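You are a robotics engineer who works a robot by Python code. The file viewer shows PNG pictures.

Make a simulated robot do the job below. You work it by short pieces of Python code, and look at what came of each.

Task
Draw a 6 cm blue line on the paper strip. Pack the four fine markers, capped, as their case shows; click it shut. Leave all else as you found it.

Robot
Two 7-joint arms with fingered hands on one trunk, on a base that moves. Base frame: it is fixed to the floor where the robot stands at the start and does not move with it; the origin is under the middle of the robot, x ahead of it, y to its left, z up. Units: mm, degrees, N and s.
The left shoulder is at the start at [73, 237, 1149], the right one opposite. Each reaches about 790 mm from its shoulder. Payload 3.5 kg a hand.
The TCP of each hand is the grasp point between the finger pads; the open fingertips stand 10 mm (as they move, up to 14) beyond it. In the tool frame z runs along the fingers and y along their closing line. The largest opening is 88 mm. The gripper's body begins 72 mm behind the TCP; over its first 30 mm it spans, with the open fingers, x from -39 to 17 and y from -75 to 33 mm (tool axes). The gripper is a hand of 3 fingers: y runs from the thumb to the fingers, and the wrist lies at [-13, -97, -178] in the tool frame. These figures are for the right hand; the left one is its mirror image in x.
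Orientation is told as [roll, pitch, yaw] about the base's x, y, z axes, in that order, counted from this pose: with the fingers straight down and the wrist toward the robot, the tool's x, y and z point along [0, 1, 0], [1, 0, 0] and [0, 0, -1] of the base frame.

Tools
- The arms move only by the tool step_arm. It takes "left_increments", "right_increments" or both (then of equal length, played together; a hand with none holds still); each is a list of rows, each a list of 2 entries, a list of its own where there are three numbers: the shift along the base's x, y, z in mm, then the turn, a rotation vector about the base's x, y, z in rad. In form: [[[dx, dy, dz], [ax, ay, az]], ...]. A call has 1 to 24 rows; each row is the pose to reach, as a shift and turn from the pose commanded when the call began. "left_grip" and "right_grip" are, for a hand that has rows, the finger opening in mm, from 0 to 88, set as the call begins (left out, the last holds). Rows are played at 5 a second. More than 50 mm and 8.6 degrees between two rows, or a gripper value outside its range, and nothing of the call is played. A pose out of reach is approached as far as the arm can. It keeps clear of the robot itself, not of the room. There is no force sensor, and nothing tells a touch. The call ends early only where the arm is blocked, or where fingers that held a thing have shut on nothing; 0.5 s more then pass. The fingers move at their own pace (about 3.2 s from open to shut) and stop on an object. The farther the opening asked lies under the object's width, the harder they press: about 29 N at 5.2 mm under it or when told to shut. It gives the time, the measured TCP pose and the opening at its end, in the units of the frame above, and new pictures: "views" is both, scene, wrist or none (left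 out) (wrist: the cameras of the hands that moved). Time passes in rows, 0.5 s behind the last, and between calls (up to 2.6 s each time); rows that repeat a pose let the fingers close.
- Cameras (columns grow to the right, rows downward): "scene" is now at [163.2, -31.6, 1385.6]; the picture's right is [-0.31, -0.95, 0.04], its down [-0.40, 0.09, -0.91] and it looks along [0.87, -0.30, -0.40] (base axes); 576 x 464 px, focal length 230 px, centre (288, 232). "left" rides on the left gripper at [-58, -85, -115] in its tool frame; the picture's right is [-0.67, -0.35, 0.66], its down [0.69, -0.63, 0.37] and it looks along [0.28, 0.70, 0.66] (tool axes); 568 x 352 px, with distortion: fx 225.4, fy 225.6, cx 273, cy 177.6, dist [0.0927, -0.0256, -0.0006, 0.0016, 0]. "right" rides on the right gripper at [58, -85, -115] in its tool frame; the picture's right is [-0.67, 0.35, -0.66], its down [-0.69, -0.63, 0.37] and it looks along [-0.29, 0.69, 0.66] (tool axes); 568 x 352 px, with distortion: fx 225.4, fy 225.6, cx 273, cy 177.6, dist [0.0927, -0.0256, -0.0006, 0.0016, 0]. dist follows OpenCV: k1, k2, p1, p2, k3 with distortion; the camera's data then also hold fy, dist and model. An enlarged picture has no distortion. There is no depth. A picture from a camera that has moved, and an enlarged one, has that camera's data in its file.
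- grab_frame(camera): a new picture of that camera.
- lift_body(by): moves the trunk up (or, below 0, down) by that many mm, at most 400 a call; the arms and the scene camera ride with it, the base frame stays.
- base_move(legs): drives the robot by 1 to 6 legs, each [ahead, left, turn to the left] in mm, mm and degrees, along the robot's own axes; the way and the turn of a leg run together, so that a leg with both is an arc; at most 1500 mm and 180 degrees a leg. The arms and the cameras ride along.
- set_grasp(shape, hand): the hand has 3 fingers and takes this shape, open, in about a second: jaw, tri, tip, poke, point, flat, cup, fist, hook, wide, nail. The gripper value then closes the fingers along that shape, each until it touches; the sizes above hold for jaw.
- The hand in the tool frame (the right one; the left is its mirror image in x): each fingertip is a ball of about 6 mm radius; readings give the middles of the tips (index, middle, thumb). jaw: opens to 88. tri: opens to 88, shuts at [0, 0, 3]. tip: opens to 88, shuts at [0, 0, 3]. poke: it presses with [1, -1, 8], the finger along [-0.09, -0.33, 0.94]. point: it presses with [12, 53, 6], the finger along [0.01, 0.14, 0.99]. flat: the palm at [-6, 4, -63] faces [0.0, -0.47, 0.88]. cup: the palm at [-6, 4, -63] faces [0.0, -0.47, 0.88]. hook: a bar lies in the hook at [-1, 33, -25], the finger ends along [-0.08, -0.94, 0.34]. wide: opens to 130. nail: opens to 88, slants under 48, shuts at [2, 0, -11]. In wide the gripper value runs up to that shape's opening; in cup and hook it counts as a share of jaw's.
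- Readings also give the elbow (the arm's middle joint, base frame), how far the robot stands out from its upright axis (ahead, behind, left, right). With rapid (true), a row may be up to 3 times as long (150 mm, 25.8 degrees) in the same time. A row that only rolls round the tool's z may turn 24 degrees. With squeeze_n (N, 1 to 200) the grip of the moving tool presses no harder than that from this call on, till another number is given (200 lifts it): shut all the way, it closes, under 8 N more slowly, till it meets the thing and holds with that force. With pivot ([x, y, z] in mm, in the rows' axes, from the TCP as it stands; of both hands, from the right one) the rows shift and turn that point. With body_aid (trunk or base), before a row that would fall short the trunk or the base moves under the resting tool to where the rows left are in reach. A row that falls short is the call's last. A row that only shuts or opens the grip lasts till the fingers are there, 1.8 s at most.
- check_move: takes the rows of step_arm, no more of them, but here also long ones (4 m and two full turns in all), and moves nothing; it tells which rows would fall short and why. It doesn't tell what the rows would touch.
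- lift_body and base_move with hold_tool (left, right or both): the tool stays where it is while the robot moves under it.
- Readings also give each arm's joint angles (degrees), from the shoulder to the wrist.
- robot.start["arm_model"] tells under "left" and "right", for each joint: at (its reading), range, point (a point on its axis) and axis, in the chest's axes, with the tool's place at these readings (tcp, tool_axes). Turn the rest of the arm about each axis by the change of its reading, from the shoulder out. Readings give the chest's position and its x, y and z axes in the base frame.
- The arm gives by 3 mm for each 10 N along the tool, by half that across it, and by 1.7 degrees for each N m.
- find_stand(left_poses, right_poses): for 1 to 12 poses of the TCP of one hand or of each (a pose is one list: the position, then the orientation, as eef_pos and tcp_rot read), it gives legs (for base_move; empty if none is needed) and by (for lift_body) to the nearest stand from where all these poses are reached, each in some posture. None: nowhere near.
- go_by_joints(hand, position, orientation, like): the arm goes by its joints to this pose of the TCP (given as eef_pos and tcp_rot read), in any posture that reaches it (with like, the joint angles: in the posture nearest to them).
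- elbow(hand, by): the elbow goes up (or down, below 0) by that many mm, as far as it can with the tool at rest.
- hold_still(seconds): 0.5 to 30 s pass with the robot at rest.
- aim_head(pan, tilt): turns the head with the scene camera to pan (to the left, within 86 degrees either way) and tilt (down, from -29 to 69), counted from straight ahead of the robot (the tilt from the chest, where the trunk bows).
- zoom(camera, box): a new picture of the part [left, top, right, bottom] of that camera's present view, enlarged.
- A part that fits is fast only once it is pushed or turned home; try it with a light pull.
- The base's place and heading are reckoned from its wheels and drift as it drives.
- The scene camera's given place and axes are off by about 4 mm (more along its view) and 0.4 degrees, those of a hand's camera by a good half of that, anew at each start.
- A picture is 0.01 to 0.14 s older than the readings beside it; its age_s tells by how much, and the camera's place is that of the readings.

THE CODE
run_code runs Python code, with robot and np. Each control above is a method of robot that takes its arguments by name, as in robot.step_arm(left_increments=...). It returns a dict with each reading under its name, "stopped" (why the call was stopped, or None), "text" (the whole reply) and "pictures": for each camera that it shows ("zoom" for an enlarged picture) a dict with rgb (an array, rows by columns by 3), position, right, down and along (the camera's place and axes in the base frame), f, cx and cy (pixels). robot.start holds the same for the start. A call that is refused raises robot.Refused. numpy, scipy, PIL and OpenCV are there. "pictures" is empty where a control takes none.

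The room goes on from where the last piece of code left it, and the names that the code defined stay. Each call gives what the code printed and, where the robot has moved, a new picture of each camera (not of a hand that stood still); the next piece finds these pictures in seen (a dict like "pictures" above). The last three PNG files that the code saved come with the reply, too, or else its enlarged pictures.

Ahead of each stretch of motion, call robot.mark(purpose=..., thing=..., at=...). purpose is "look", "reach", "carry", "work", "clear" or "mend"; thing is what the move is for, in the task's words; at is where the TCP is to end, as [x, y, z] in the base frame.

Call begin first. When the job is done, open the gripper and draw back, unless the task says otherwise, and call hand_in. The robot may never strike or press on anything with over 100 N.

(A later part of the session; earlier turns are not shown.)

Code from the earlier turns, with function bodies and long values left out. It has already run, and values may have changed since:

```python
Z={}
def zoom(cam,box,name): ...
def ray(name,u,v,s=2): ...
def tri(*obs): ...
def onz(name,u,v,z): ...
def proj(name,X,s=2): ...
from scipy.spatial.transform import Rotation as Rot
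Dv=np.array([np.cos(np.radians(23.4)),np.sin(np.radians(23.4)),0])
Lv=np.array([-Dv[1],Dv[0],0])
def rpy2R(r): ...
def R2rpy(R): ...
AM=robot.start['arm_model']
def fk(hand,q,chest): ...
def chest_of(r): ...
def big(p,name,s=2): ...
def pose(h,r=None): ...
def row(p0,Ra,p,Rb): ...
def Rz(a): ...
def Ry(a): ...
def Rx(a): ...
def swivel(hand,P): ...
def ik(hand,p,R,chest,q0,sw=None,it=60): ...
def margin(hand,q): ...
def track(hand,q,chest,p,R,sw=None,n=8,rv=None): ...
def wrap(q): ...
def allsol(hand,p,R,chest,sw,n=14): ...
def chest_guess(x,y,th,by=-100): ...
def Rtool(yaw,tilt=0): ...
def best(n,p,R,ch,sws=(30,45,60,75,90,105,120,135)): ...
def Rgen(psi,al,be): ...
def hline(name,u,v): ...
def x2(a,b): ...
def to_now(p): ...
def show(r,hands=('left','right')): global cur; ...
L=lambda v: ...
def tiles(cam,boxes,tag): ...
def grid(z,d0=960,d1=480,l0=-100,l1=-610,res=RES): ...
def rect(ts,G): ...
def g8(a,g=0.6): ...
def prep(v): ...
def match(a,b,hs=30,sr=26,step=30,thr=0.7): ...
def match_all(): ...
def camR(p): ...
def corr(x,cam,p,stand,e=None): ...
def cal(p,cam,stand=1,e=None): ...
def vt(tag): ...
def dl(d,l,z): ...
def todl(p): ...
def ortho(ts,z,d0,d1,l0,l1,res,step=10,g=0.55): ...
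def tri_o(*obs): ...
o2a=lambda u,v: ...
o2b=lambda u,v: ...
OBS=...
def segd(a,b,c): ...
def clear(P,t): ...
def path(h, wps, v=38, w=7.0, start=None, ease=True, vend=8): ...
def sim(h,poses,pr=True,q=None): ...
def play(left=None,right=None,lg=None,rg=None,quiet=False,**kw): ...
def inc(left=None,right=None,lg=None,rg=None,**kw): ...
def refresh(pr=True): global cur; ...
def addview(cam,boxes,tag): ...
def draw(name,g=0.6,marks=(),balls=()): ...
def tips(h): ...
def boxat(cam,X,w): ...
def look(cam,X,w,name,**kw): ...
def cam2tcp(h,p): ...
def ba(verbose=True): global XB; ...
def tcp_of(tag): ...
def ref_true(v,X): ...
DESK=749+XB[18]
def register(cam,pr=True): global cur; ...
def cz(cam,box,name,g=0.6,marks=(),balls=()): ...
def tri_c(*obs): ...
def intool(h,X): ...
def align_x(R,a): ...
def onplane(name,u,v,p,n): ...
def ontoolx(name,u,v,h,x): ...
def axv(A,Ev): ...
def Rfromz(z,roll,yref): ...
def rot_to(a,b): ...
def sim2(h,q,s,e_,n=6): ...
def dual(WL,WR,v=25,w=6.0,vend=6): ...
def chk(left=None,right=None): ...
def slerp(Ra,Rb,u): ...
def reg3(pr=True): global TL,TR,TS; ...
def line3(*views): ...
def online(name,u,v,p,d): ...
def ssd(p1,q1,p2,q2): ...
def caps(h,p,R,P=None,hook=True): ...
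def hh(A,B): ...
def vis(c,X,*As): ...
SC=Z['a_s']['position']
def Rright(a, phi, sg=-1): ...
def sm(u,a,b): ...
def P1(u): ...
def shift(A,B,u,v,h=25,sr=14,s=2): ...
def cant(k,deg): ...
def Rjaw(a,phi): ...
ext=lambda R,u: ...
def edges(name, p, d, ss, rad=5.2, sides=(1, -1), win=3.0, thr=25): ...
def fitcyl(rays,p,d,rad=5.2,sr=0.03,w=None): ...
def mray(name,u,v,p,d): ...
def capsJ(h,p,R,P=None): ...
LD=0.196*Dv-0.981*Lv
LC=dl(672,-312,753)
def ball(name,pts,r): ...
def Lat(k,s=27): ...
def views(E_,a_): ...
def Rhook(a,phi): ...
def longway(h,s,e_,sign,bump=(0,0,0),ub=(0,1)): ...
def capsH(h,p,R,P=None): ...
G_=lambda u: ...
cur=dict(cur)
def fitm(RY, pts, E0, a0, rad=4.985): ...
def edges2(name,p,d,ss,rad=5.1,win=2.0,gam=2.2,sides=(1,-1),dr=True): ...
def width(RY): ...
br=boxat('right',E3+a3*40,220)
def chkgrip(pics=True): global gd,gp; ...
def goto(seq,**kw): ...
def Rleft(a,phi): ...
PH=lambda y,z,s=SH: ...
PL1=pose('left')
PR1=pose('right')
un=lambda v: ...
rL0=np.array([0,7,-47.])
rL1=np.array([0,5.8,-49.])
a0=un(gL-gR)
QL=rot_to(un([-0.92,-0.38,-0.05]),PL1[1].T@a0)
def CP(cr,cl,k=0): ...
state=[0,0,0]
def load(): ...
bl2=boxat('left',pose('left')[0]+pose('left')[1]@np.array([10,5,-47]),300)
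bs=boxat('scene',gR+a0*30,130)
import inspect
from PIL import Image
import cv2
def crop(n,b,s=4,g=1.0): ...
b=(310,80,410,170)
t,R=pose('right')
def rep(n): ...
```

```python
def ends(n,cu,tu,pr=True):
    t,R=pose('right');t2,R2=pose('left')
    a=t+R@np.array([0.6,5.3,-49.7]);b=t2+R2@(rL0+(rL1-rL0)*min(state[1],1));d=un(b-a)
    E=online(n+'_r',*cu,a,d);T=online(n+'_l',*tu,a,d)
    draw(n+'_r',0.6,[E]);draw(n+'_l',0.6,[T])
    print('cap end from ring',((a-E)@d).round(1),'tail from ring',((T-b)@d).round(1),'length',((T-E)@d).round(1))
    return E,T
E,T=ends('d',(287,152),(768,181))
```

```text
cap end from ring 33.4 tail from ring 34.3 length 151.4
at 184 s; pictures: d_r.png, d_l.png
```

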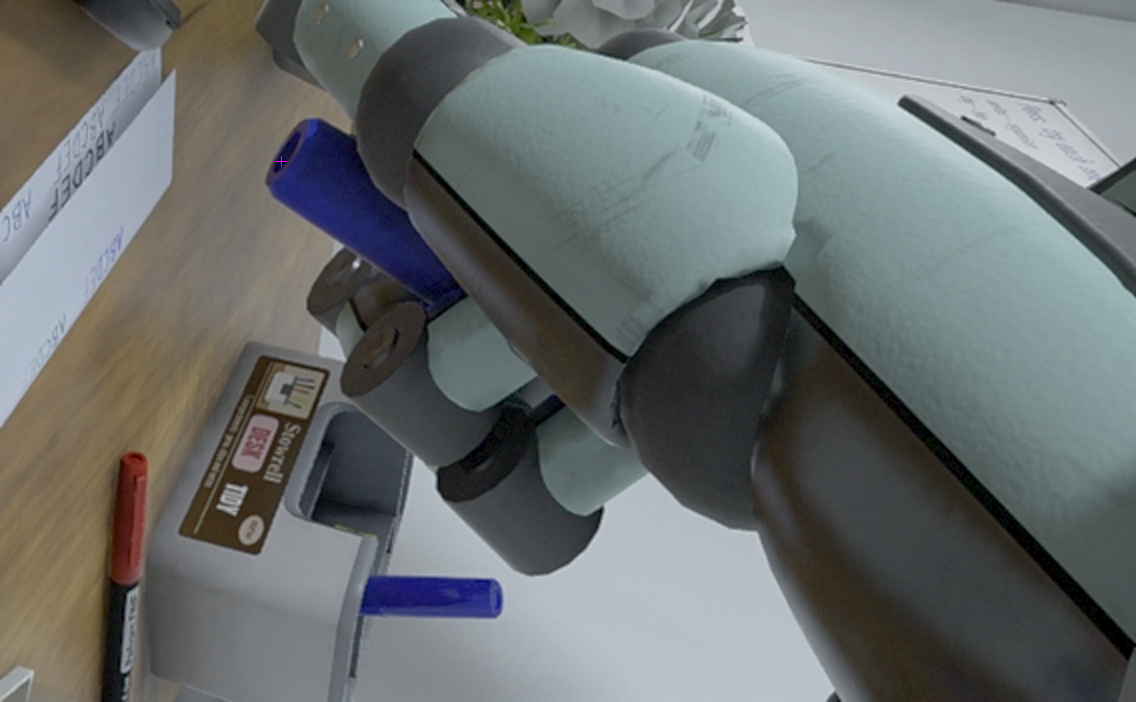

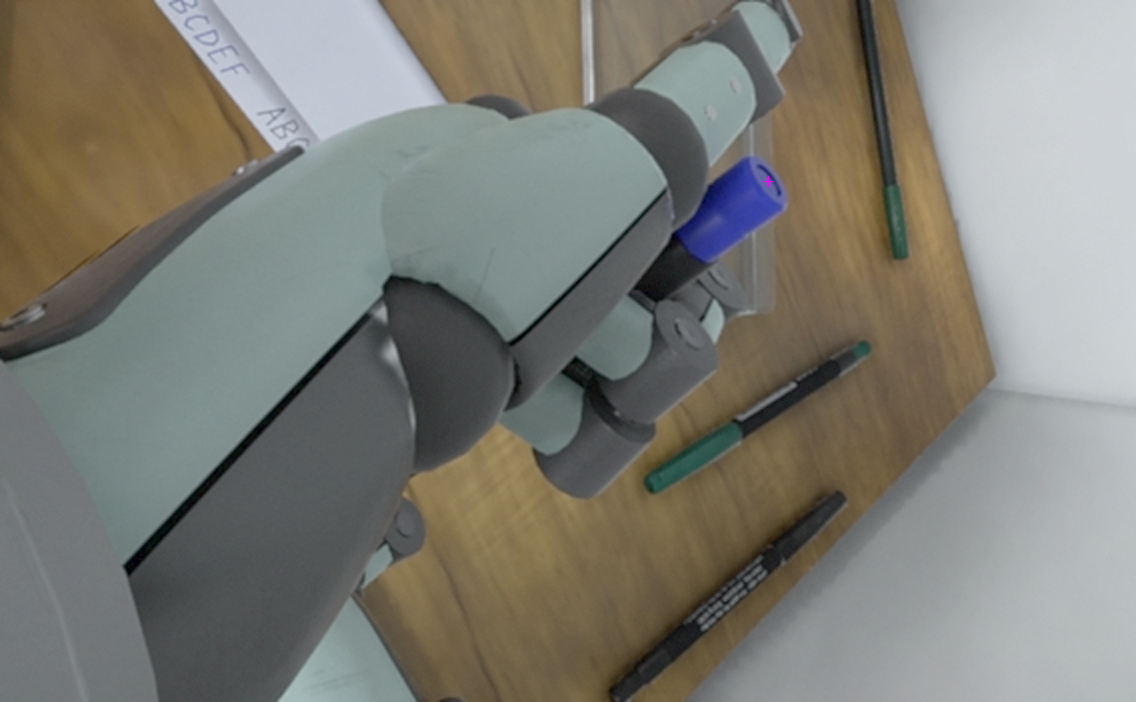

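```python
tR,RR=pose('right');tL,RL=pose('left')
rR=np.array([0.6,5.3,-49.7]);rLc=(rL0+rL1)/2
gRn=tR+RR@rR;gLn=tL+RL@rLc;ax=un(gLn-gRn)
with np.printoptions(precision=2):
    print('axis',ax,np.degrees(np.arctan2(ax[1],ax[0])),np.degrees(np.arcsin(ax[2])))
    print('down in right',RR.T@[0,0,-1],'down in left',RL.T@[0,0,-1])
    print('right ring',gRn,todl(gRn),'cam',todl(tR+RR@[58,-85,-115]),'thumb',todl(tR+RR@[41,41,-35]),'wrist',todl(tR+RR@[-13,-97,-178]))
    print('left ring',gLn,todl(gLn),'cam',todl(tL+RL@[-58,-85,-115]),'wrist',todl(tL+RL@[13,-97,-178]),tL+RL@[13,-97,-178])
    print('cap dir cant0',PR1[1].T@-a0,'left',PL1[1].T@-a0,'LC',LC,'LD',LD,'SC',SC)
cR=RR.T@-ax
for cd in (cR,PR1[1].T@-a0):
  res=[]
  for ny in np.arange(-.5,.2,.02):
    for nz in np.arange(0,.8,.02):
        n=np.array([np.sqrt(1-ny*ny-nz*nz),ny,nz]);an=np.degrees(np.arccos(n@cd))
        th=max(np.array([41,41,-35])@n+8,np.array([27,4,-60])@n+10)+3;cm=max(np.array([58,-85,-115])@n,np.array([62,-95,-125])@n)+20
        pl=max(th,cm+18)
        res.append(((pl-rR@n)/(n@cd),an,ny,nz,pl-cm,pl-th+3))
  for lim in (12,16,20,24,28):print(lim,np.round(min(r for r in res if r[1]<=lim),2).tolist())
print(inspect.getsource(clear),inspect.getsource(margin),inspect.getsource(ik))
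print([(j['range']) for j in robot.start['arm_model']['left']['joints']] if 'joints' in robot.start['arm_model']['left'] else robot.start['arm_model']['left'].keys())
```

```text
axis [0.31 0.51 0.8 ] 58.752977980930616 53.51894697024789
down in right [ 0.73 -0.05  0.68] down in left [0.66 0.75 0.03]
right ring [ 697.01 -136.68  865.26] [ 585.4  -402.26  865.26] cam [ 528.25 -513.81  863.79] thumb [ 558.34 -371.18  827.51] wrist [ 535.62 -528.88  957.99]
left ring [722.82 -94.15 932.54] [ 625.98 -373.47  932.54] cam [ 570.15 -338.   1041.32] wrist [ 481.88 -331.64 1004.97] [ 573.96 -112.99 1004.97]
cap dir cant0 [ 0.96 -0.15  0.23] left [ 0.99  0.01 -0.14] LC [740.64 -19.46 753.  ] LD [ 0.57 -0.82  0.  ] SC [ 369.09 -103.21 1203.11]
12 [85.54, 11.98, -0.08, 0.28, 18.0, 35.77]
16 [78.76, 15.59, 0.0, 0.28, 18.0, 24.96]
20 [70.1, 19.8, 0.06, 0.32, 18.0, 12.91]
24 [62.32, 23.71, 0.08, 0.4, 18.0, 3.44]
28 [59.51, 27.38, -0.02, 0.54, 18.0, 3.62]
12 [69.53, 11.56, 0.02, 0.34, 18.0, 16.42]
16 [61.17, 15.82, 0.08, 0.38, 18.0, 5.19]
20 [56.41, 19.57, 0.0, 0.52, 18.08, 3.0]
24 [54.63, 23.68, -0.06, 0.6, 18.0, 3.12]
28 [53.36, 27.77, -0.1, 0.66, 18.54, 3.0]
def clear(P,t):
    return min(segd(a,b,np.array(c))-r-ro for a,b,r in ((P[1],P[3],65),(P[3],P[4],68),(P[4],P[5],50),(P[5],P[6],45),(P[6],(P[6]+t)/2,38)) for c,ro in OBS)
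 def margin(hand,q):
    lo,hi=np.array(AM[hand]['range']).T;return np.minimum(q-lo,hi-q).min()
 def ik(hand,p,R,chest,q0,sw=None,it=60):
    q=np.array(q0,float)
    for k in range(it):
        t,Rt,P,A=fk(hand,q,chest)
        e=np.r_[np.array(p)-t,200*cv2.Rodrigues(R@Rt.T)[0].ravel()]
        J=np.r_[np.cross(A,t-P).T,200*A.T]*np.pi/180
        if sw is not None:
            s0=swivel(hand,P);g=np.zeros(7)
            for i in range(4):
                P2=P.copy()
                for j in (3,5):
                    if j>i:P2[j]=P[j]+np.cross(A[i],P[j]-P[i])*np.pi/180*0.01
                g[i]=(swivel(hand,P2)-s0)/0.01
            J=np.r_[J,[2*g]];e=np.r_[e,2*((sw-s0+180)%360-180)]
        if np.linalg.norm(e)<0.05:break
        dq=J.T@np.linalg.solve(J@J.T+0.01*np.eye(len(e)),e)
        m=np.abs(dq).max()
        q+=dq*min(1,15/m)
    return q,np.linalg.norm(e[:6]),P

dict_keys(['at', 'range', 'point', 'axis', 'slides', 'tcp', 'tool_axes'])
at 184 s; pictures: none, as the robot has not moved
```

```python
print(AM['left']['range'],AM['right']['range'],OBS)
Rz=lambda a:cv2.Rodrigues(np.array([0,0,np.radians(a)]))[0]
ch=chest_of(cur);qL=np.array(cur['left_joint angles']);qR=np.array(cur['right_joint angles'])
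nS=un(np.array([0.86,0.02,0.51]));RS0=rot_to(RR@nS,np.array([0,0,-1.]))@RR
cL0=PL1[1].T@-a0;cL1=(PL1[1]@QL).T@-a0;cR0=PR1[1].T@-a0
def cL(c):return ext(QL,c).T@cL0
def LP(ring,a,phi,c):
    # a: toward the tail; phi: roll, 0 = wrist toward -x
    R=Rjaw(-a,phi)@rot_to(cL0,np.array([1.,0,0]))@ext(QL,c);return ring-R@(rL0+(rL1-rL0)*min(abs(c),1)),R
print([(phi,round(np.degrees(Rot.from_matrix(LP(gLn,ax,phi,.5)[1]@RL.T).magnitude()),1)) for phi in range(-30,31,5)])
for (d,l) in ((660,-440),(640,-430)):
  for yaw in (-30,-15,0,15,30):
    RS=Rz(yaw)@RS0;a=-RS@cR0;E_=dl(d,l,DESK+1.5);g=E_+a*58;tS=g-RS@rR
    q,tr,m=sim2('right',qR,(tR,RR),(tS,RS));PRs=fk('right',q,ch)[2];A=caps('right',tS,RS,PRs)
    print(d,l,yaw,'right',q.round(),m.round(),'cam',todl(tS+RS@[58,-85,-115]).round(),'thumb',todl(tS+RS@[41,41,-35]).round(),'az',np.degrees(np.arctan2(a[1],a[0])).round())
    for phi in (-20,0,20,40):
        o=[]
        for dist,c in ((115,0),(50,1),(50,0)):
            e_=LP(g+a*dist,a,phi,c);q2,tr,m2=sim2('left',qL,(tL,RL),e_);B=caps('left',*e_,fk('left',q2,ch)[2]);h_=hh(A,B)
            o.append((int(m2[0]),int(m2[1]),int(h_[0]),h_[1][:3],h_[2][:3],int(vis(SC,g+a*22,B)[0]),int(vis(SC,g+a*22,A)[0])))
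        print('    ',phi,o)
```

```text
[[-66.0, 170.0], [-23.0, 147.0], [-147.0, 147.0], [2.0, 144.0], [-164.0, 164.0], [-164.0, 164.0], [-172.0, 172.0]] [[-66.0, 170.0], [-23.0, 147.0], [-147.0, 147.0], [2.0, 144.0], [-164.0, 164.0], [-164.0, 164.0], [-172.0, 172.0]] [((609, 174, 895), 40), ((570, 180, 865), 42), ((595, 140, 865), 40), ((660, 170, 860), 35), ((600, 225, 870), 40), ((812, 165, 880), 15), ((822, 171, 840), 15), ((800, 200, 815), 40), ((850, 200, 815), 40), ((780, 250, 815), 40), ((830, 270, 815), 40)]
[(-30, np.float64(22.5)), (-25, np.float64(17.5)), (-20, np.float64(12.5)), (-15, np.float64(7.5)), (-10, np.float64(2.5)), (-5, np.float64(2.6)), (0, np.float64(7.5)), (5, np.float64(12.5)), (10, np.float64(17.5)), (15, np.float64(22.5)), (20, np.float64(27.5)), (25, np.float64(32.5)), (30, np.float64(37.5))]
660 -440 -30 right [  75.   -1.  -27.   48.   93.  -58. -112.] [ 22. 261.  29.  42.  58.   7.] cam [ 575. -503.  792.] thumb [ 679. -398.  763.] az 41.0
     -20 [(23, 109, -13, 'wri', 'wri', -1, -4), (23, 89, -27, 'wri', 'wri', -13, -4), (22, 97, -46, 'wri', 'wri', -29, -4)]
     0 [(21, 102, 14, 'wri', 'wri', -46, -4), (21, 83, -12, 'pal', 'pal', -47, -4), (21, 90, -17, 'fla', 'fla', -25, -4)]
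     20 [(19, 99, 34, 'fla', 'fla', -14, -4), (19, 79, -9, 'pal', 'pal', -21, -4), (16, 85, -15, 'pal', 'pal', -6, -4)]
     40 [(10, 92, 38, 'pal', 'fla', 17, -4), (16, 78, -5, 'pal', 'pal', 2, -4), (7, 83, -11, 'pal', 'pal', 5, -4)]
660 -440 -15 right [  87.   -6.  -21.   22.  113.  -75. -133.] [ 17. 260.  28.  36.  74.   7.] cam [ 594. -523.  792.] thumb [ 667. -395.  763.] az 56.0
     -20 [(21, 113, 2, 'for', 'wri', -8, -3), (22, 91, -12, 'pal', 'pal', -15, -3), (20, 100, -24, 'fla', 'fla', -30, -3)]
     0 [(21, 105, 30, 'fla', 'fla', -44, -3), (20, 84, -9, 'pal', 'pal', -36, -3), (19, 93, -16, 'pal', 'pal', -24, -3)]
     20 [(16, 100, 38, 'pal', 'fla', -9, -3), (18, 80, -6, 'pal', 'pal', -17, -3), (14, 85, -12, 'pal', 'pal', -2, -3)]
     40 [(6, 80, 40, 'pal', 'fla', 17, -3), (16, 74, -1, 'pal', 'pal', 6, -3), (5, 80, -7, 'pal', 'pal', 6, -3)]
660 -440 0 right [  89.   -6.  -21.   18.  120.  -91. -136.] [ -99.  259. -151.   26.   72.    7.] cam [ 618. -537.  792.] thumb [ 655. -395.  763.] az 71.0
     -20 [(17, 118, 0, 'for', 'wri', -13, -2), (22, 94, -10, 'pal', 'pal', -21, -2), (17, 104, -20, 'for', 'wri', -29, -2)]
     0 [(16, 111, 38, 'pal', 'fla', -37, -2), (20, 86, -7, 'pal', 'pal', -27, -2), (15, 97, -14, 'pal', 'pal', -25, -2)]
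     20 [(12, 102, 39, 'pal', 'fla', -5, -2), (18, 81, -3, 'pal', 'pal', -12, -2), (11, 87, -9, 'pal', 'pal', 0, -2)]
     40 [(3, 72, 43, 'pal', 'fla', 17, -2), (14, 67, 1, 'pal', 'pal', 7, -2), (3, 79, -3, 'pal', 'pal', 6, -2)]
660 -440 15 right [  95.   -5.  -44.   12.  147.  -99. -142.] [ -99.  258. -140.   24.   64.    7.] cam [ 644. -545.  792.] thumb [ 644. -397.  763.] az 86.0
     -20 [(13, 123, -5, 'for', 'wri', -16, 0), (22, 98, -8, 'pal', 'pal', -25, 0), (13, 109, -15, 'pal', 'pal', -27, 0)]
     0 [(11, 120, 39, 'pal', 'fla', -34, 0), (20, 89, -4, 'pal', 'pal', -23, 0), (11, 104, -10, 'pal', 'pal', -30, 0)]
     20 [(8, 107, 42, 'pal', 'fla', -7, 0), (18, 82, 0, 'pal', 'pal', -7, 0), (7, 91, -5, 'pal', 'pal', 0, 0)]
     40 [(1, 68, 46, 'pal', 'fla', 16, 0), (11, 64, 1, 'pal', 'f1', 7, 0), (2, 80, 0, 'pal', 'pal', 6, 0)]
660 -440 30 right [ 100.   -8.   -3.    1.  111. -118. -142.] [ -99.  258. -156.   25.   49.    7.] cam [ 672. -545.  792.] thumb [ 633. -403.  763.] az 101.0
     -20 [(8, 125, -5, 'for', 'wri', -15, 0), (22, 104, -5, 'pal', 'pal', -27, 0), (9, 114, -12, 'pal', 'pal', -24, 0)]
     0 [(5, 123, 41, 'pal', 'fla', -36, 0), (20, 95, -1, 'pal', 'pal', -22, 0), (6, 111, -6, 'pal', 'pal', -38, 0)]
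     20 [(1, 119, 45, 'pal', 'fla', -8, 0), (17, 85, 1, 'pal', 'f1', -2, 0), (2, 101, -1, 'pal', 'pal', 0, 0)]
     40 [(0, 70, 49, 'pal', 'fla', 14, 0), (8, 65, 0, 'pal', 'f1', 7, 0), (0, 80, 2, 'f1', 'pal', 6, 0)]
640 -430 -30 right [  69.    1.  -29.   59.   89.  -60. -105.] [ 24. 259.  29.  43.  60.   7.] cam [ 555. -493.  792.] thumb [ 659. -388.  763.] az 41.0
     -20 [(22, 115, -13, 'wri', 'wri', -1, -4), (22, 94, -27, 'wri', 'wri', -14, -4), (20, 103, -46, 'wri', 'wri', -26, -4)]
     0 [(21, 107, 14, 'wri', 'wri', -47, -4), (20, 86, -12, 'pal', 'pal', -44, -4), (20, 96, -17, 'fla', 'fla', -28, -4)]
     20 [(18, 101, 34, 'fla', 'fla', -14, -4), (18, 81, -9, 'pal', 'pal', -21, -4), (16, 88, -15, 'pal', 'pal', -5, -4)]
     40 [(9, 84, 38, 'pal', 'fla', 16, -4), (15, 78, -5, 'pal', 'pal', 3, -4), (7, 79, -11, 'pal', 'pal', 5, -4)]
640 -430 -15 right [  77.   -1.  -26.   44.  107.  -75. -121.] [ 22. 258.  28.  41.  74.   7.] cam [ 574. -513.  792.] thumb [ 647. -385.  763.] az 56.0
     -20 [(19, 119, 7, 'wri', 'wri', -8, -3), (22, 96, -12, 'pal', 'pal', -16, -3), (18, 107, -24, 'fla', 'fla', -26, -3)]
     0 [(19, 111, 30, 'fla', 'fla', -44, -3), (20, 87, -9, 'pal', 'pal', -34, -3), (17, 99, -16, 'pal', 'pal', -27, -3)]
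     20 [(15, 103, 38, 'pal', 'fla', -8, -3), (18, 82, -6, 'pal', 'pal', -16, -3), (13, 89, -12, 'pal', 'pal', -1, -3)]
     40 [(5, 72, 40, 'pal', 'fla', 17, -3), (14, 67, -1, 'pal', 'pal', 6, -3), (5, 75, -7, 'pal', 'pal', 6, -3)]
640 -430 0 right [  97.   -8.  -19.    3.  124.  -93. -143.] [-99. 257.  29.  30.  72.   7.] cam [ 598. -527.  792.] thumb [ 635. -385.  763.] az 71.0
     -20 [(15, 123, -5, 'for', 'wri', -13, -2), (21, 99, -10, 'pal', 'pal', -21, -2), (15, 111, -16, 'pal', 'pal', -25, -2)]
     0 [(14, 118, 38, 'pal', 'fla', -35, -2), (20, 90, -7, 'pal', 'pal', -26, -2), (13, 105, -14, 'pal', 'pal', -30, -2)]
     20 [(11, 107, 39, 'pal', 'fla', -6, -2), (18, 83, -3, 'pal', 'pal', -11, -2), (10, 93, -9, 'pal', 'pal', 0, -2)]
     40 [(3, 65, 43, 'pal', 'fla', 17, -2), (13, 60, 1, 'pal', 'pal', 7, -2), (3, 75, -3, 'pal', 'pal', 6, -2)]
640 -430 15 right [  92.   -7.  -17.   15.  123. -108. -136.] [ -99.  257. -153.   28.   62.    7.] cam [ 624. -535.  792.] thumb [ 624. -387.  763.] az 86.0
     -20 [(11, 124, -3, 'for', 'wri', -15, 0), (21, 104, -8, 'pal', 'pal', -24, 0), (11, 116, -15, 'pal', 'pal', -22, 0)]
     0 [(9, 123, 39, 'pal', 'fla', -34, 0), (20, 95, -4, 'pal', 'pal', -23, 0), (9, 113, -10, 'pal', 'pal', -37, 0)]
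     20 [(5, 113, 42, 'pal', 'fla', -7, 0), (18, 85, 0, 'pal', 'pal', -5, 0), (5, 102, -5, 'pal', 'pal', 0, 0)]
     40 [(1, 63, 46, 'pal', 'fla', 16, 0), (10, 58, 1, 'pal', 'f1', 7, 0), (2, 77, 0, 'pal', 'pal', 6, 0)]
640 -430 30 right [ 101.   -8.   -6.   -1.  117. -120. -143.] [ -99.  254. -152.   27.   49.    7.] cam [ 652. -535.  792.] thumb [ 613. -393.  763.] az 101.0
     -20 [(7, 125, -8, 'for', 'wri', -16, 0), (21, 110, -6, 'for', 'wri', -25, 0), (7, 121, -12, 'pal', 'pal', -18, 0)]
     0 [(4, 124, 36, 'elb', 'for', -40, 0), (20, 101, -1, 'pal', 'pal', -24, 0), (4, 120, -6, 'pal', 'pal', -46, 0)]
     20 [(-2, 121, 45, 'pal', 'fla', -7, 0), (17, 89, 1, 'pal', 'f1', 0, 0), (-1, 115, -1, 'pal', 'pal', -14, 0)]
     40 [(-17, 63, 49, 'pal', 'fla', 15, 0), (8, 61, 0, 'pal', 'f1', 6, 0), (-16, 74, 2, 'f1', 'pal', 6, 0)]
at 184 s; pictures: none, as the robot has not moved
```

```python
import itertools
def low(B):  # lowest clearance above desk
    return min((min(a[2],b[2])-r-DESK,k) for k,(a,b,r) in B.items())
WB={'wb':(np.array([655,24,758.6]),np.array([640,-112,758.6]),9)}
res=[]
for sh in (0,60):
  tW=tR-Dv*sh+Lv*sh*0.2;qW,_,mW=sim2('right',qR,(tR,RR),(tW,RR));A=caps('right',tW,RR,fk('right',qW,ch)[2]);camW=tW+RR@[58,-85,-115]
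  print(sh,qW.round(),mW.round())
  for az in (-55,-25,5,35,65,95,125):
    best=[]
    for el in (50,60,70):
      for phi in range(-60,61,15):
        a=axv(az,el);o=[];q=qL;s=(tL,RL);ok=True
        for X in (LC-30*LD,LC+30*LD):
            e_=LP(X+a*92,a,phi,0);q,tr,m=sim2('left',q,s,e_,n=5 if q is qL else 1);s=e_;B=caps('left',*e_,fk('left',q,ch)[2])
            o.append([m[0],m[1],hh(A,B)[0],low(B)[0],hh(WB,B)[0],vis(SC,X,A,B)[0],vis(camW,X,B,{k:v for k,v in A.items() if k in('palm','thenar','thumb','f1')})[0]])
            if m[0]<0:ok=False;break
        if not ok:continue
        o=np.min(o,0);u=e_[1].T@un(np.array([0,0,1.])-a*a[2]);rot=np.degrees(Rot.from_matrix(e_[1]@RL.T).magnitude())
        best.append((min(o[0]*1.5,o[1],o[2],o[3],o[4]).round(),el,phi,o.round().tolist(),u[1:].round(1).tolist(),round(rot)))
    for b in sorted(best,reverse=True)[:3]:print('  az',az,b)
```

```text
0 [ 78.   8. -33.  61. 126. -99. -94.] [ 31. 256.  39.  41.  71.  79.]
  az -55 (np.float64(12.0), 50, 45, [9.0, 33.0, 12.0, 50.0, 52.0, -20.0, 26.0], [-0.2, -1.0], 72)
  az -55 (np.float64(7.0), 50, 60, [4.0, 18.0, 30.0, 50.0, 60.0, 8.0, 26.0], [-0.4, -0.9], 77)
  az -55 (np.float64(2.0), 60, 30, [6.0, 35.0, 2.0, 55.0, 40.0, -42.0, 26.0], [0.0, -1.0], 64)
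  az -25 (np.float64(15.0), 50, 30, [12.0, 47.0, 15.0, 50.0, 63.0, -12.0, 26.0], [-0.4, -0.9], 53)
  az -25 (np.float64(14.0), 60, 30, [10.0, 23.0, 27.0, 61.0, 54.0, -16.0, 26.0], [-0.5, -0.9], 51)
  az -25 (np.float64(14.0), 50, 45, [9.0, 23.0, 42.0, 51.0, 67.0, 15.0, 26.0], [-0.7, -0.7], 57)
  az 5 (np.float64(17.0), 50, 15, [11.0, 32.0, 36.0, 51.0, 66.0, 3.0, 26.0], [-0.8, -0.6], 34)
  az 5 (np.float64(16.0), 60, 15, [11.0, 25.0, 31.0, 58.0, 54.0, -15.0, 26.0], [-0.8, -0.7], 35)
  az 5 (np.float64(9.0), 70, 15, [6.0, 23.0, 32.0, 58.0, 42.0, -25.0, 26.0], [-0.7, -0.7], 39)
  az 35 (np.float64(17.0), 60, 0, [11.0, 30.0, 31.0, 54.0, 49.0, -23.0, 26.0], [-0.9, -0.4], 22)
  az 35 (np.float64(17.0), 50, -15, [14.0, 54.0, 17.0, 49.0, 62.0, -20.0, 26.0], [-0.8, -0.6], 19)
  az 35 (np.float64(15.0), 50, 0, [10.0, 15.0, 48.0, 45.0, 55.0, 1.0, 26.0], [-0.9, -0.3], 16)
  az 65 (np.float64(14.0), 50, -15, [9.0, 35.0, 33.0, 41.0, 42.0, -25.0, 26.0], [-1.0, -0.1], 13)
  az 65 (np.float64(9.0), 60, -15, [6.0, 60.0, 12.0, 51.0, 41.0, -42.0, 26.0], [-1.0, -0.2], 22)
  az 65 (np.float64(-2.0), 50, 0, [4.0, -2.0, 56.0, 37.0, 30.0, 5.0, 26.0], [-1.0, 0.1], 15)
  az 95 (np.float64(-7.0), 50, -30, [5.0, 73.0, -7.0, 39.0, 35.0, -45.0, 26.0], [-1.0, 0.0], 35)
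  az 95 (np.float64(-23.0), 60, -30, [3.0, 88.0, -23.0, 48.0, 33.0, -38.0, 26.0], [-1.0, 0.0], 38)
  az 95 (np.float64(-39.0), 70, -30, [1.0, 102.0, -39.0, 43.0, 26.0, -28.0, 26.0], [-1.0, 0.0], 43)
  az 125 (np.float64(-46.0), 50, -45, [3.0, 81.0, -46.0, 36.0, 24.0, -33.0, 26.0], [-1.0, 0.2], 59)
  az 125 (np.float64(-56.0), 60, -45, [1.0, 95.0, -56.0, 39.0, 21.0, -22.0, 18.0], [-1.0, 0.2], 58)
  az 125 (np.float64(-68.0), 60, -60, [3.0, 100.0, -68.0, 49.0, 35.0, -7.0, -2.0], [-1.0, -0.0], 67)
60 [ 69.  16. -34.  83. 126. -98. -85.] [ 33. 251.  40.  43.  71.  79.]
  az -55 (np.float64(14.0), 50, 45, [9.0, 33.0, 39.0, 50.0, 52.0, -20.0, 31.0], [-0.2, -1.0], 72)
  az -55 (np.float64(9.0), 60, 30, [6.0, 35.0, 26.0, 55.0, 40.0, -42.0, 31.0], [0.0, -1.0], 64)
  az -55 (np.float64(7.0), 50, 60, [4.0, 18.0, 70.0, 50.0, 60.0, 8.0, 31.0], [-0.4, -0.9], 77)
  az -25 (np.float64(19.0), 50, 30, [12.0, 47.0, 44.0, 50.0, 63.0, -12.0, 31.0], [-0.4, -0.9], 53)
  az -25 (np.float64(14.0), 60, 30, [10.0, 23.0, 49.0, 61.0, 54.0, -16.0, 31.0], [-0.5, -0.9], 51)
  az -25 (np.float64(14.0), 50, 45, [9.0, 23.0, 76.0, 51.0, 67.0, 15.0, 31.0], [-0.7, -0.7], 57)
  az 5 (np.float64(23.0), 50, 0, [16.0, 66.0, 29.0, 51.0, 68.0, -18.0, 31.0], [-0.6, -0.8], 36)
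  az 5 (np.float64(17.0), 50, 15, [11.0, 32.0, 63.0, 51.0, 66.0, 3.0, 31.0], [-0.8, -0.6], 34)
  az 5 (np.float64(16.0), 60, 15, [11.0, 25.0, 50.0, 58.0, 54.0, -15.0, 31.0], [-0.8, -0.7], 35)
  az 35 (np.float64(21.0), 50, -15, [14.0, 54.0, 35.0, 49.0, 62.0, -20.0, 31.0], [-0.8, -0.6], 19)
  az 35 (np.float64(21.0), 50, -45, [19.0, 82.0, 21.0, 50.0, 75.0, 20.0, 31.0], [-0.4, -0.9], 44)
  az 35 (np.float64(21.0), 50, -60, [20.0, 83.0, 21.0, 50.0, 82.0, 41.0, 31.0], [-0.2, -1.0], 59)
  az 65 (np.float64(29.0), 50, -60, [19.0, 88.0, 29.0, 51.0, 68.0, 22.0, 31.0], [-0.6, -0.8], 52)
  az 65 (np.float64(14.0), 50, -15, [9.0, 35.0, 35.0, 41.0, 42.0, -25.0, 31.0], [-1.0, -0.1], 13)
  az 65 (np.float64(10.0), 50, -30, [15.0, 71.0, 10.0, 45.0, 53.0, -42.0, 31.0], [-0.9, -0.4], 24)
  az 95 (np.float64(8.0), 50, -60, [14.0, 85.0, 8.0, 47.0, 47.0, 1.0, 31.0], [-0.9, -0.5], 57)
  az 95 (np.float64(-12.0), 60, -60, [10.0, 100.0, -12.0, 55.0, 50.0, 5.0, 25.0], [-0.9, -0.5], 60)
  az 95 (np.float64(-17.0), 50, -30, [5.0, 73.0, -17.0, 39.0, 35.0, -45.0, 31.0], [-1.0, 0.0], 35)
  az 125 (np.float64(-24.0), 50, -60, [7.0, 85.0, -24.0, 40.0, 27.0, -17.0, 13.0], [-1.0, -0.1], 68)
  az 125 (np.float64(-40.0), 60, -60, [3.0, 100.0, -40.0, 49.0, 35.0, -7.0, -4.0], [-1.0, -0.0], 67)
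  az 125 (np.float64(-50.0), 60, -45, [1.0, 95.0, -50.0, 39.0, 21.0, -22.0, -2.0], [-1.0, 0.2], 58)
at 184 s; pictures: none, as the robot has not moved
```

```python
robot.mark(purpose="work",thing="blue marker out of its cap",at=L(CP(.5,.5,24)[0]))
goto([(.5,.5,12),(.5,.5,16),(.5,.5,20),(.5,.5,24)])
reg3(False);load()
cz('left',bl2,'e_l');cz('right',br,'e_r')
print('tail',shift(Z['d_l']['rgb'],Z['e_l']['rgb'],768,181,h=20,sr=70))
print('cap',shift(Z['d_r']['rgb'],Z['e_r']['rgb'],290,152,h=25,sr=80))
```

```text
t 185.0 stopped: None
  left [770.3, -111.5, 946.4] [-87.5, 48.4, 67.8] w 0.0 q [130.7, 51.2, -114.2, 126.7, 95.2, -120.6, -49.5] elb [678.1, 108.9, 1184.8] l -169 sw 127 tips [[-7.1, -1.1, -55.0], [7.6, -0.7, -56.0], [-42.0, 40.9, -34.7]]
  right [729.0, -116.3, 830.8] [-46.8, -2.8, 130.2] w 0.0 q [78.7, 8.3, -32.7, 61.3, 125.8, -99.2, -93.8] elb [427.7, -334.9, 900.5] l -477 sw 40 tips [[7.1, -2.0, -54.7], [-9.1, -2.0, -56.9], [40.7, 40.9, -35.2]]
  chest [242.4, -9.4, 1035.1] [0.8223, -0.4892, -0.2908] base [191.7, 20.7, -30.8] [650.0, 264.0, 393.0, 306.0]
["left joints allow a turn about the tool's z of: [80.0, -310.0]"]
right give rot [-0.04 -0.02 -0.04] shift [ 0.02  0.08 -0.03] F along 0.0 M_R [-0.05 -0.01 -0.02] M_L [-0.05  0.01  0.02] 
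 left off [ 2.23 -1.11  0.47] along -1.94 [0.15 0.05 0.05]
tail [1.45, -2.38, 0.94]
cap [-2.03, -2.15, 0.98]
at 185 s; pictures: scene, left, e_l.png, e_r.png
```

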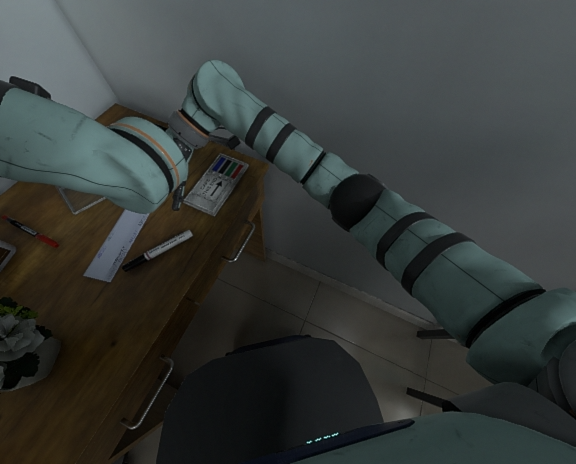

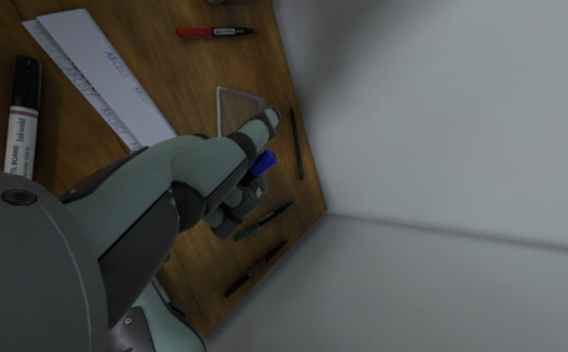

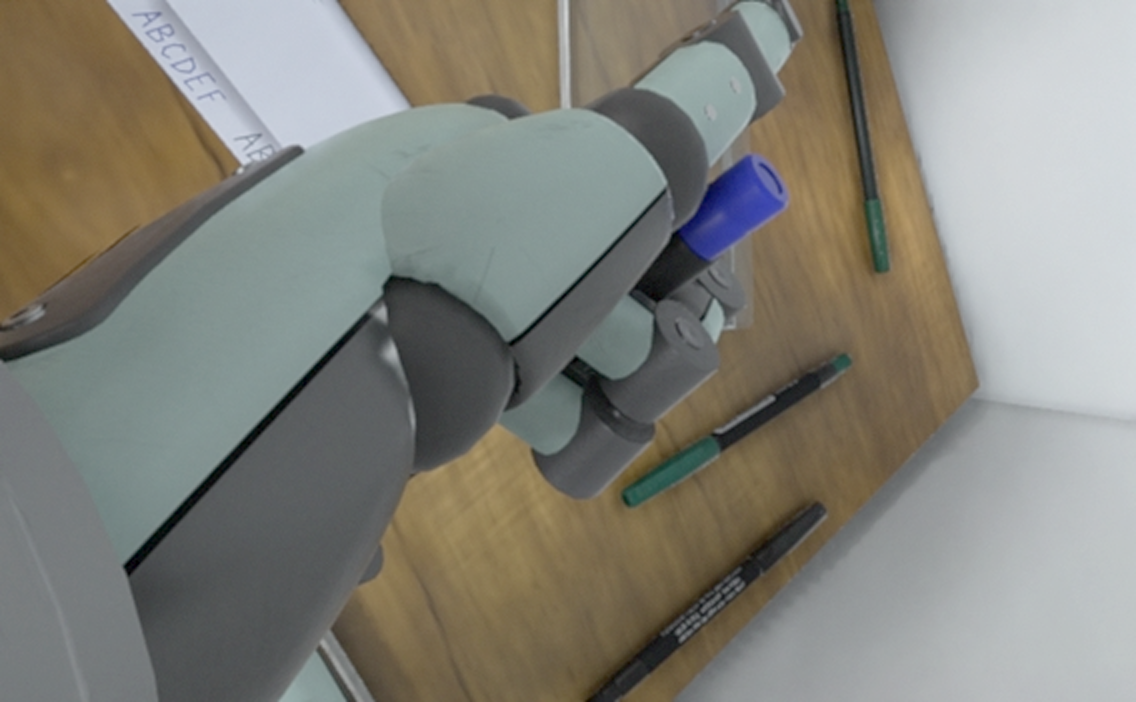

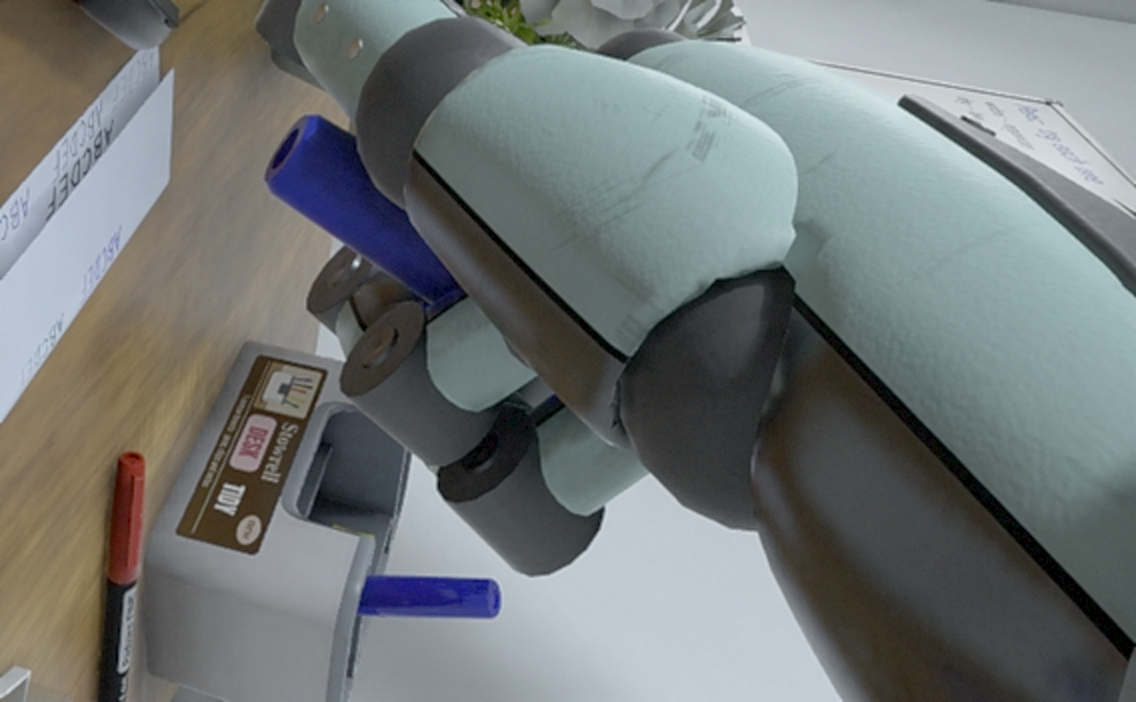

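```python
PLe=pose('left');PRe=pose('right');tR,RR=PRe;tL,RL=PLe
gRn=tR+RR@rR;gLn=tL+RL@rLc;ax=un(gLn-gRn);cR=RR.T@-ax;cLn=RL.T@-ax
print(cR*100,cLn*100,np.linalg.norm(gLn-gRn))
ch=chest_of(cur);qL=np.array(cur['left_joint angles']);qR=np.array(cur['right_joint angles'])
cz('scene',[90,130,330,440],'v_s')
def deskd(X): # distance to the desk slab/body
    d=485-X@Dv;z=X[2]-DESK
    return max(d,z) if min(d,z)<0 else np.hypot(d,z)
def dclear(B,skip=()): return min((min(deskd(a+(b-a)*u) for u in np.linspace(0,1,7))-r,k) for k,(a,b,r) in B.items() if k not in skip)
for nS in (un(np.array([0.9,-0.25,0.36])),un(np.array([0.93,-0.27,0.24]))):
 RS0=rot_to(RR@nS,np.array([0,0,-1.]))@RR
 pr=(np.array([41,41,-35])@nS+8+4-rR@nS)/(nS@cR);print('protrusion',pr,'tilt',np.degrees(np.arccos(nS@cR)))
 for (d,l) in ((510,-390),(510,-320)):
  for yaw in (-45,-30,-15):
    RS=Rz(yaw)@RS0;a=-RS@cR;E_=dl(d,l,DESK+1);g=E_+a*pr;tS=g-RS@rR
    q,tr,m=sim2('right',qR,(tR,RR),(tS,RS));PRs=fk('right',q,ch)[2];A=caps('right',tS,RS,PRs)
    print(d,l,yaw,'right',q.round(),m[:4].round(),'cam',todl(tS+RS@[58,-85,-115]).round(),'thumb',todl(tS+RS@[41,41,-35]).round(),'az',np.degrees(np.arctan2(a[1],a[0])).round(),dclear(A,('thumb',)),round(hh(A,WB)[0]))
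    for phi in (-20,0,20,40):
        o=[]
        for dist,c in ((109-pr,1),):
            e_=LP(g+a*dist,a,phi,c);q2,tr,m2=sim2('left',qL,(tL,RL),e_);B=caps('left',*e_,fk('left',q2,ch)[2]);h_=hh(A,B)
            o.append((int(m2[0]),int(m2[1]),int(h_[0]),h_[1][:3],h_[2][:3],int(vis(SC,g+a*22,B)[0]),int(vis(SC,E_,A,B)[0]),q2.round().tolist()))
        print('    ',phi,o)
```

```text
[ 96.6 -22.3  12.7] [97.6 21.1 -5.2] 97.13932613645424
protrusion 46.06330453366784 tilt 14.012009932850152
510 -390 -45 right [ 32.   7. -25. 104.  77. -52. -96.] [ 30. 256.  14.  47.] cam [ 412. -434.  745.] thumb [ 538. -354.  763.] az -6.0 (np.float64(15.552628854770887), 'thenar') -12
     -20 [(21, 125, -16, 'wri', 'wri', -12, -5, [127.0, 15.0, -120.0, 95.0, 133.0, -129.0, -54.0])]
     0 [(19, 123, 0, 'fla', 'fla', -24, -7, [125.0, 22.0, -116.0, 110.0, 111.0, -126.0, -56.0])]
     20 [(17, 110, 3, 'pal', 'pal', -25, -43, [121.0, 30.0, -114.0, 123.0, 87.0, -122.0, -64.0])]
     40 [(11, 97, 5, 'pal', 'pal', -16, -11, [118.0, 40.0, -117.0, 132.0, 56.0, -108.0, -77.0])]
510 -390 -30 right [  39.    8.  -23.   95.   99.  -65. -106.] [ 31. 256.  17.  44.] cam [ 426. -458.  745.] thumb [ 527. -348.  763.] az 9.0 (np.float64(15.552628854770887), 'thenar') -1
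     -20 [(20, 125, -3, 'fla', 'fla', -12, -5, [127.0, 17.0, -119.0, 99.0, 131.0, -127.0, -51.0])]
     0 [(18, 123, 2, 'pal', 'pal', -30, -16, [125.0, 23.0, -116.0, 113.0, 109.0, -125.0, -53.0])]
     20 [(16, 110, 5, 'pal', 'pal', -26, -43, [121.0, 31.0, -115.0, 125.0, 84.0, -122.0, -59.0])]
     40 [(9, 96, 8, 'pal', 'pal', -11, -5, [118.0, 40.0, -119.0, 134.0, 53.0, -110.0, -72.0])]
510 -390 -15 right [  46.    8.  -23.   85.  117.  -81. -111.] [ 31. 255.  21.  41.] cam [ 447. -477.  745.] thumb [ 516. -345.  763.] az 24.0 (np.float64(15.552628854770887), 'thenar') 11
     -20 [(20, 124, 1, 'pal', 'pal', -14, -6, [127.0, 18.0, -118.0, 102.0, 128.0, -126.0, -47.0])]
     0 [(18, 123, 4, 'pal', 'pal', -36, -25, [125.0, 24.0, -117.0, 116.0, 107.0, -125.0, -48.0])]
     20 [(15, 110, 7, 'pal', 'pal', -23, -34, [121.0, 31.0, -117.0, 127.0, 83.0, -124.0, -53.0])]
     40 [(8, 96, 11, 'pal', 'pal', -5, -6, [118.0, 40.0, -122.0, 135.0, 51.0, -114.0, -65.0])]
510 -320 -45 right [ 27.   3. -34. 110.  62. -49. -89.] [ 26. 201.   8.  59.] cam [ 412. -364.  745.] thumb [ 538. -284.  763.] az -6.0 (np.float64(15.552628854770887), 'thenar') 16
     -20 [(18, 126, -16, 'wri', 'wri', -15, -8, [130.0, 18.0, -122.0, 113.0, 134.0, -126.0, -43.0])]
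     0 [(15, 124, 0, 'fla', 'fla', -35, -27, [129.0, 23.0, -120.0, 126.0, 115.0, -126.0, -43.0])]
     20 [(6, 118, 3, 'pal', 'pal', -20, -31, [125.0, 30.0, -121.0, 137.0, 92.0, -129.0, -46.0])]
     40 [(-1, 93, 5, 'pal', 'pal', -3, -8, [119.0, 41.0, -124.0, 146.0, 59.0, -123.0, -62.0])]
510 -320 -30 right [  33.    5.  -31.  103.   86.  -60. -101.] [ 28. 201.  13.  56.] cam [ 426. -388.  745.] thumb [ 527. -278.  763.] az 9.0 (np.float64(15.552628854770887), 'thenar') 18
     -20 [(18, 125, -3, 'fla', 'fla', -15, -7, [130.0, 20.0, -121.0, 116.0, 132.0, -124.0, -40.0])]
     0 [(14, 123, 2, 'pal', 'pal', -42, -37, [129.0, 25.0, -120.0, 128.0, 112.0, -126.0, -39.0])]
     20 [(4, 117, 5, 'pal', 'pal', -17, -21, [125.0, 31.0, -122.0, 139.0, 90.0, -130.0, -40.0])]
     40 [(-2, 83, 8, 'pal', 'pal', 1, -7, [118.0, 42.0, -126.0, 147.0, 56.0, -126.0, -56.0])]
510 -320 -15 right [  40.    5.  -29.   94.  106.  -74. -107.] [ 28. 198.  17.  53.] cam [ 447. -407.  745.] thumb [ 516. -275.  763.] az 24.0 (np.float64(15.552628854770887), 'thenar') 20
     -20 [(17, 125, 1, 'pal', 'pal', -17, -7, [130.0, 22.0, -121.0, 119.0, 129.0, -123.0, -36.0])]
     0 [(13, 123, 4, 'pal', 'pal', -46, -47, [129.0, 24.0, -121.0, 131.0, 111.0, -126.0, -33.0])]
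     20 [(3, 119, 7, 'pal', 'pal', -12, -11, [125.0, 30.0, -124.0, 141.0, 90.0, -133.0, -33.0])]
     40 [(-3, 75, 11, 'pal', 'pal', 6, -7, [118.0, 40.0, -129.0, 148.0, 56.0, -132.0, -48.0])]
protrusion 43.89297536439472 tilt 7.336762080457884
510 -390 -45 right [  28.    4.  -23.  103.   83.  -50. -112.] [ 27. 256.   8.  47.] cam [ 412. -433.  732.] thumb [ 536. -353.  763.] az -22.0 (np.float64(12.11018818926891), 'thenar') -10
     -20 [(21, 126, -14, 'wri', 'wri', -16, -9, [129.0, 9.0, -123.0, 94.0, 138.0, -132.0, -47.0])]
     0 [(19, 124, 0, 'fla', 'fla', -25, -11, [128.0, 15.0, -120.0, 109.0, 117.0, -130.0, -49.0])]
     20 [(17, 121, 5, 'pal', 'pal', -25, -37, [124.0, 23.0, -118.0, 122.0, 93.0, -129.0, -55.0])]
     40 [(11, 106, 7, 'pal', 'pal', -12, -18, [120.0, 33.0, -120.0, 132.0, 62.0, -119.0, -70.0])]
510 -390 -30 right [  35.    5.  -20.   95.  104.  -66. -117.] [ 28. 256.  12.  43.] cam [ 427. -457.  732.] thumb [ 526. -348.  763.] az -7.0 (np.float64(12.11018818926891), 'thenar') 1
     -20 [(20, 126, -2, 'fla', 'fla', -16, -9, [129.0, 10.0, -123.0, 96.0, 136.0, -131.0, -46.0])]
     0 [(18, 124, 4, 'pal', 'pal', -27, -15, [128.0, 16.0, -119.0, 111.0, 115.0, -130.0, -47.0])]
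     20 [(16, 120, 7, 'pal', 'pal', -22, -33, [124.0, 24.0, -119.0, 123.0, 92.0, -129.0, -53.0])]
     40 [(10, 105, 10, 'pal', 'pal', -11, -15, [120.0, 34.0, -121.0, 133.0, 61.0, -120.0, -67.0])]
510 -390 -15 right [  43.    6.  -20.   84.  121.  -82. -119.] [ 29. 256.  16.  40.] cam [ 447. -476.  732.] thumb [ 514. -345.  763.] az 8.0 (np.float64(12.11018818926891), 'thenar') 12
     -20 [(20, 126, 3, 'pal', 'pal', -16, -9, [129.0, 11.0, -122.0, 98.0, 135.0, -130.0, -45.0])]
     0 [(18, 124, 6, 'pal', 'pal', -30, -19, [128.0, 17.0, -120.0, 112.0, 114.0, -129.0, -45.0])]
     20 [(16, 120, 9, 'pal', 'pal', -19, -35, [124.0, 24.0, -119.0, 124.0, 91.0, -130.0, -50.0])]
     40 [(10, 105, 12, 'pal', 'pal', -8, -12, [120.0, 34.0, -122.0, 133.0, 60.0, -121.0, -64.0])]
510 -320 -45 right [  22.    1.  -32.  109.   69.  -45. -106.] [ 24. 203.   3.  59.] cam [ 412. -363.  732.] thumb [ 536. -283.  763.] az -22.0 (np.float64(12.11018818926891), 'thenar') 20
     -20 [(18, 127, -14, 'wri', 'wri', -20, -12, [133.0, 11.0, -125.0, 112.0, 139.0, -128.0, -36.0])]
     0 [(16, 125, 0, 'fla', 'fla', -31, -26, [132.0, 15.0, -123.0, 124.0, 121.0, -129.0, -35.0])]
     20 [(8, 123, 5, 'pal', 'pal', -19, -33, [129.0, 20.0, -125.0, 136.0, 101.0, -134.0, -35.0])]
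     40 [(0, 106, 7, 'pal', 'pal', 0, -12, [122.0, 32.0, -127.0, 145.0, 72.0, -137.0, -48.0])]
510 -320 -30 right [  29.    2.  -28.  102.   92.  -59. -114.] [ 25. 204.   8.  55.] cam [ 427. -387.  732.] thumb [ 526. -278.  763.] az -7.0 (np.float64(12.11018818926891), 'thenar') 21
     -20 [(18, 127, -2, 'fla', 'fla', -19, -10, [133.0, 13.0, -124.0, 113.0, 137.0, -127.0, -35.0])]
     0 [(15, 125, 4, 'pal', 'pal', -34, -30, [132.0, 16.0, -123.0, 126.0, 119.0, -129.0, -33.0])]
     20 [(7, 123, 7, 'pal', 'pal', -16, -29, [129.0, 21.0, -125.0, 137.0, 100.0, -135.0, -33.0])]
     40 [(-1, 101, 10, 'pal', 'pal', 1, -10, [121.0, 32.0, -128.0, 145.0, 70.0, -138.0, -46.0])]
510 -320 -15 right [  36.    3.  -26.   93.  110.  -75. -117.] [ 26. 203.  12.  52.] cam [ 447. -406.  732.] thumb [ 514. -275.  763.] az 8.0 (np.float64(12.11018818926891), 'thenar') 24
     -20 [(18, 126, 3, 'pal', 'pal', -20, -9, [133.0, 14.0, -124.0, 115.0, 136.0, -126.0, -34.0])]
     0 [(15, 125, 6, 'pal', 'pal', -37, -34, [132.0, 17.0, -123.0, 127.0, 119.0, -129.0, -31.0])]
     20 [(6, 123, 9, 'pal', 'pal', -14, -25, [129.0, 21.0, -126.0, 138.0, 99.0, -135.0, -30.0])]
     40 [(-1, 97, 12, 'pal', 'pal', 3, -9, [121.0, 32.0, -130.0, 146.0, 70.0, -140.0, -41.0])]
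at 185 s; pictures: v_s.png
```

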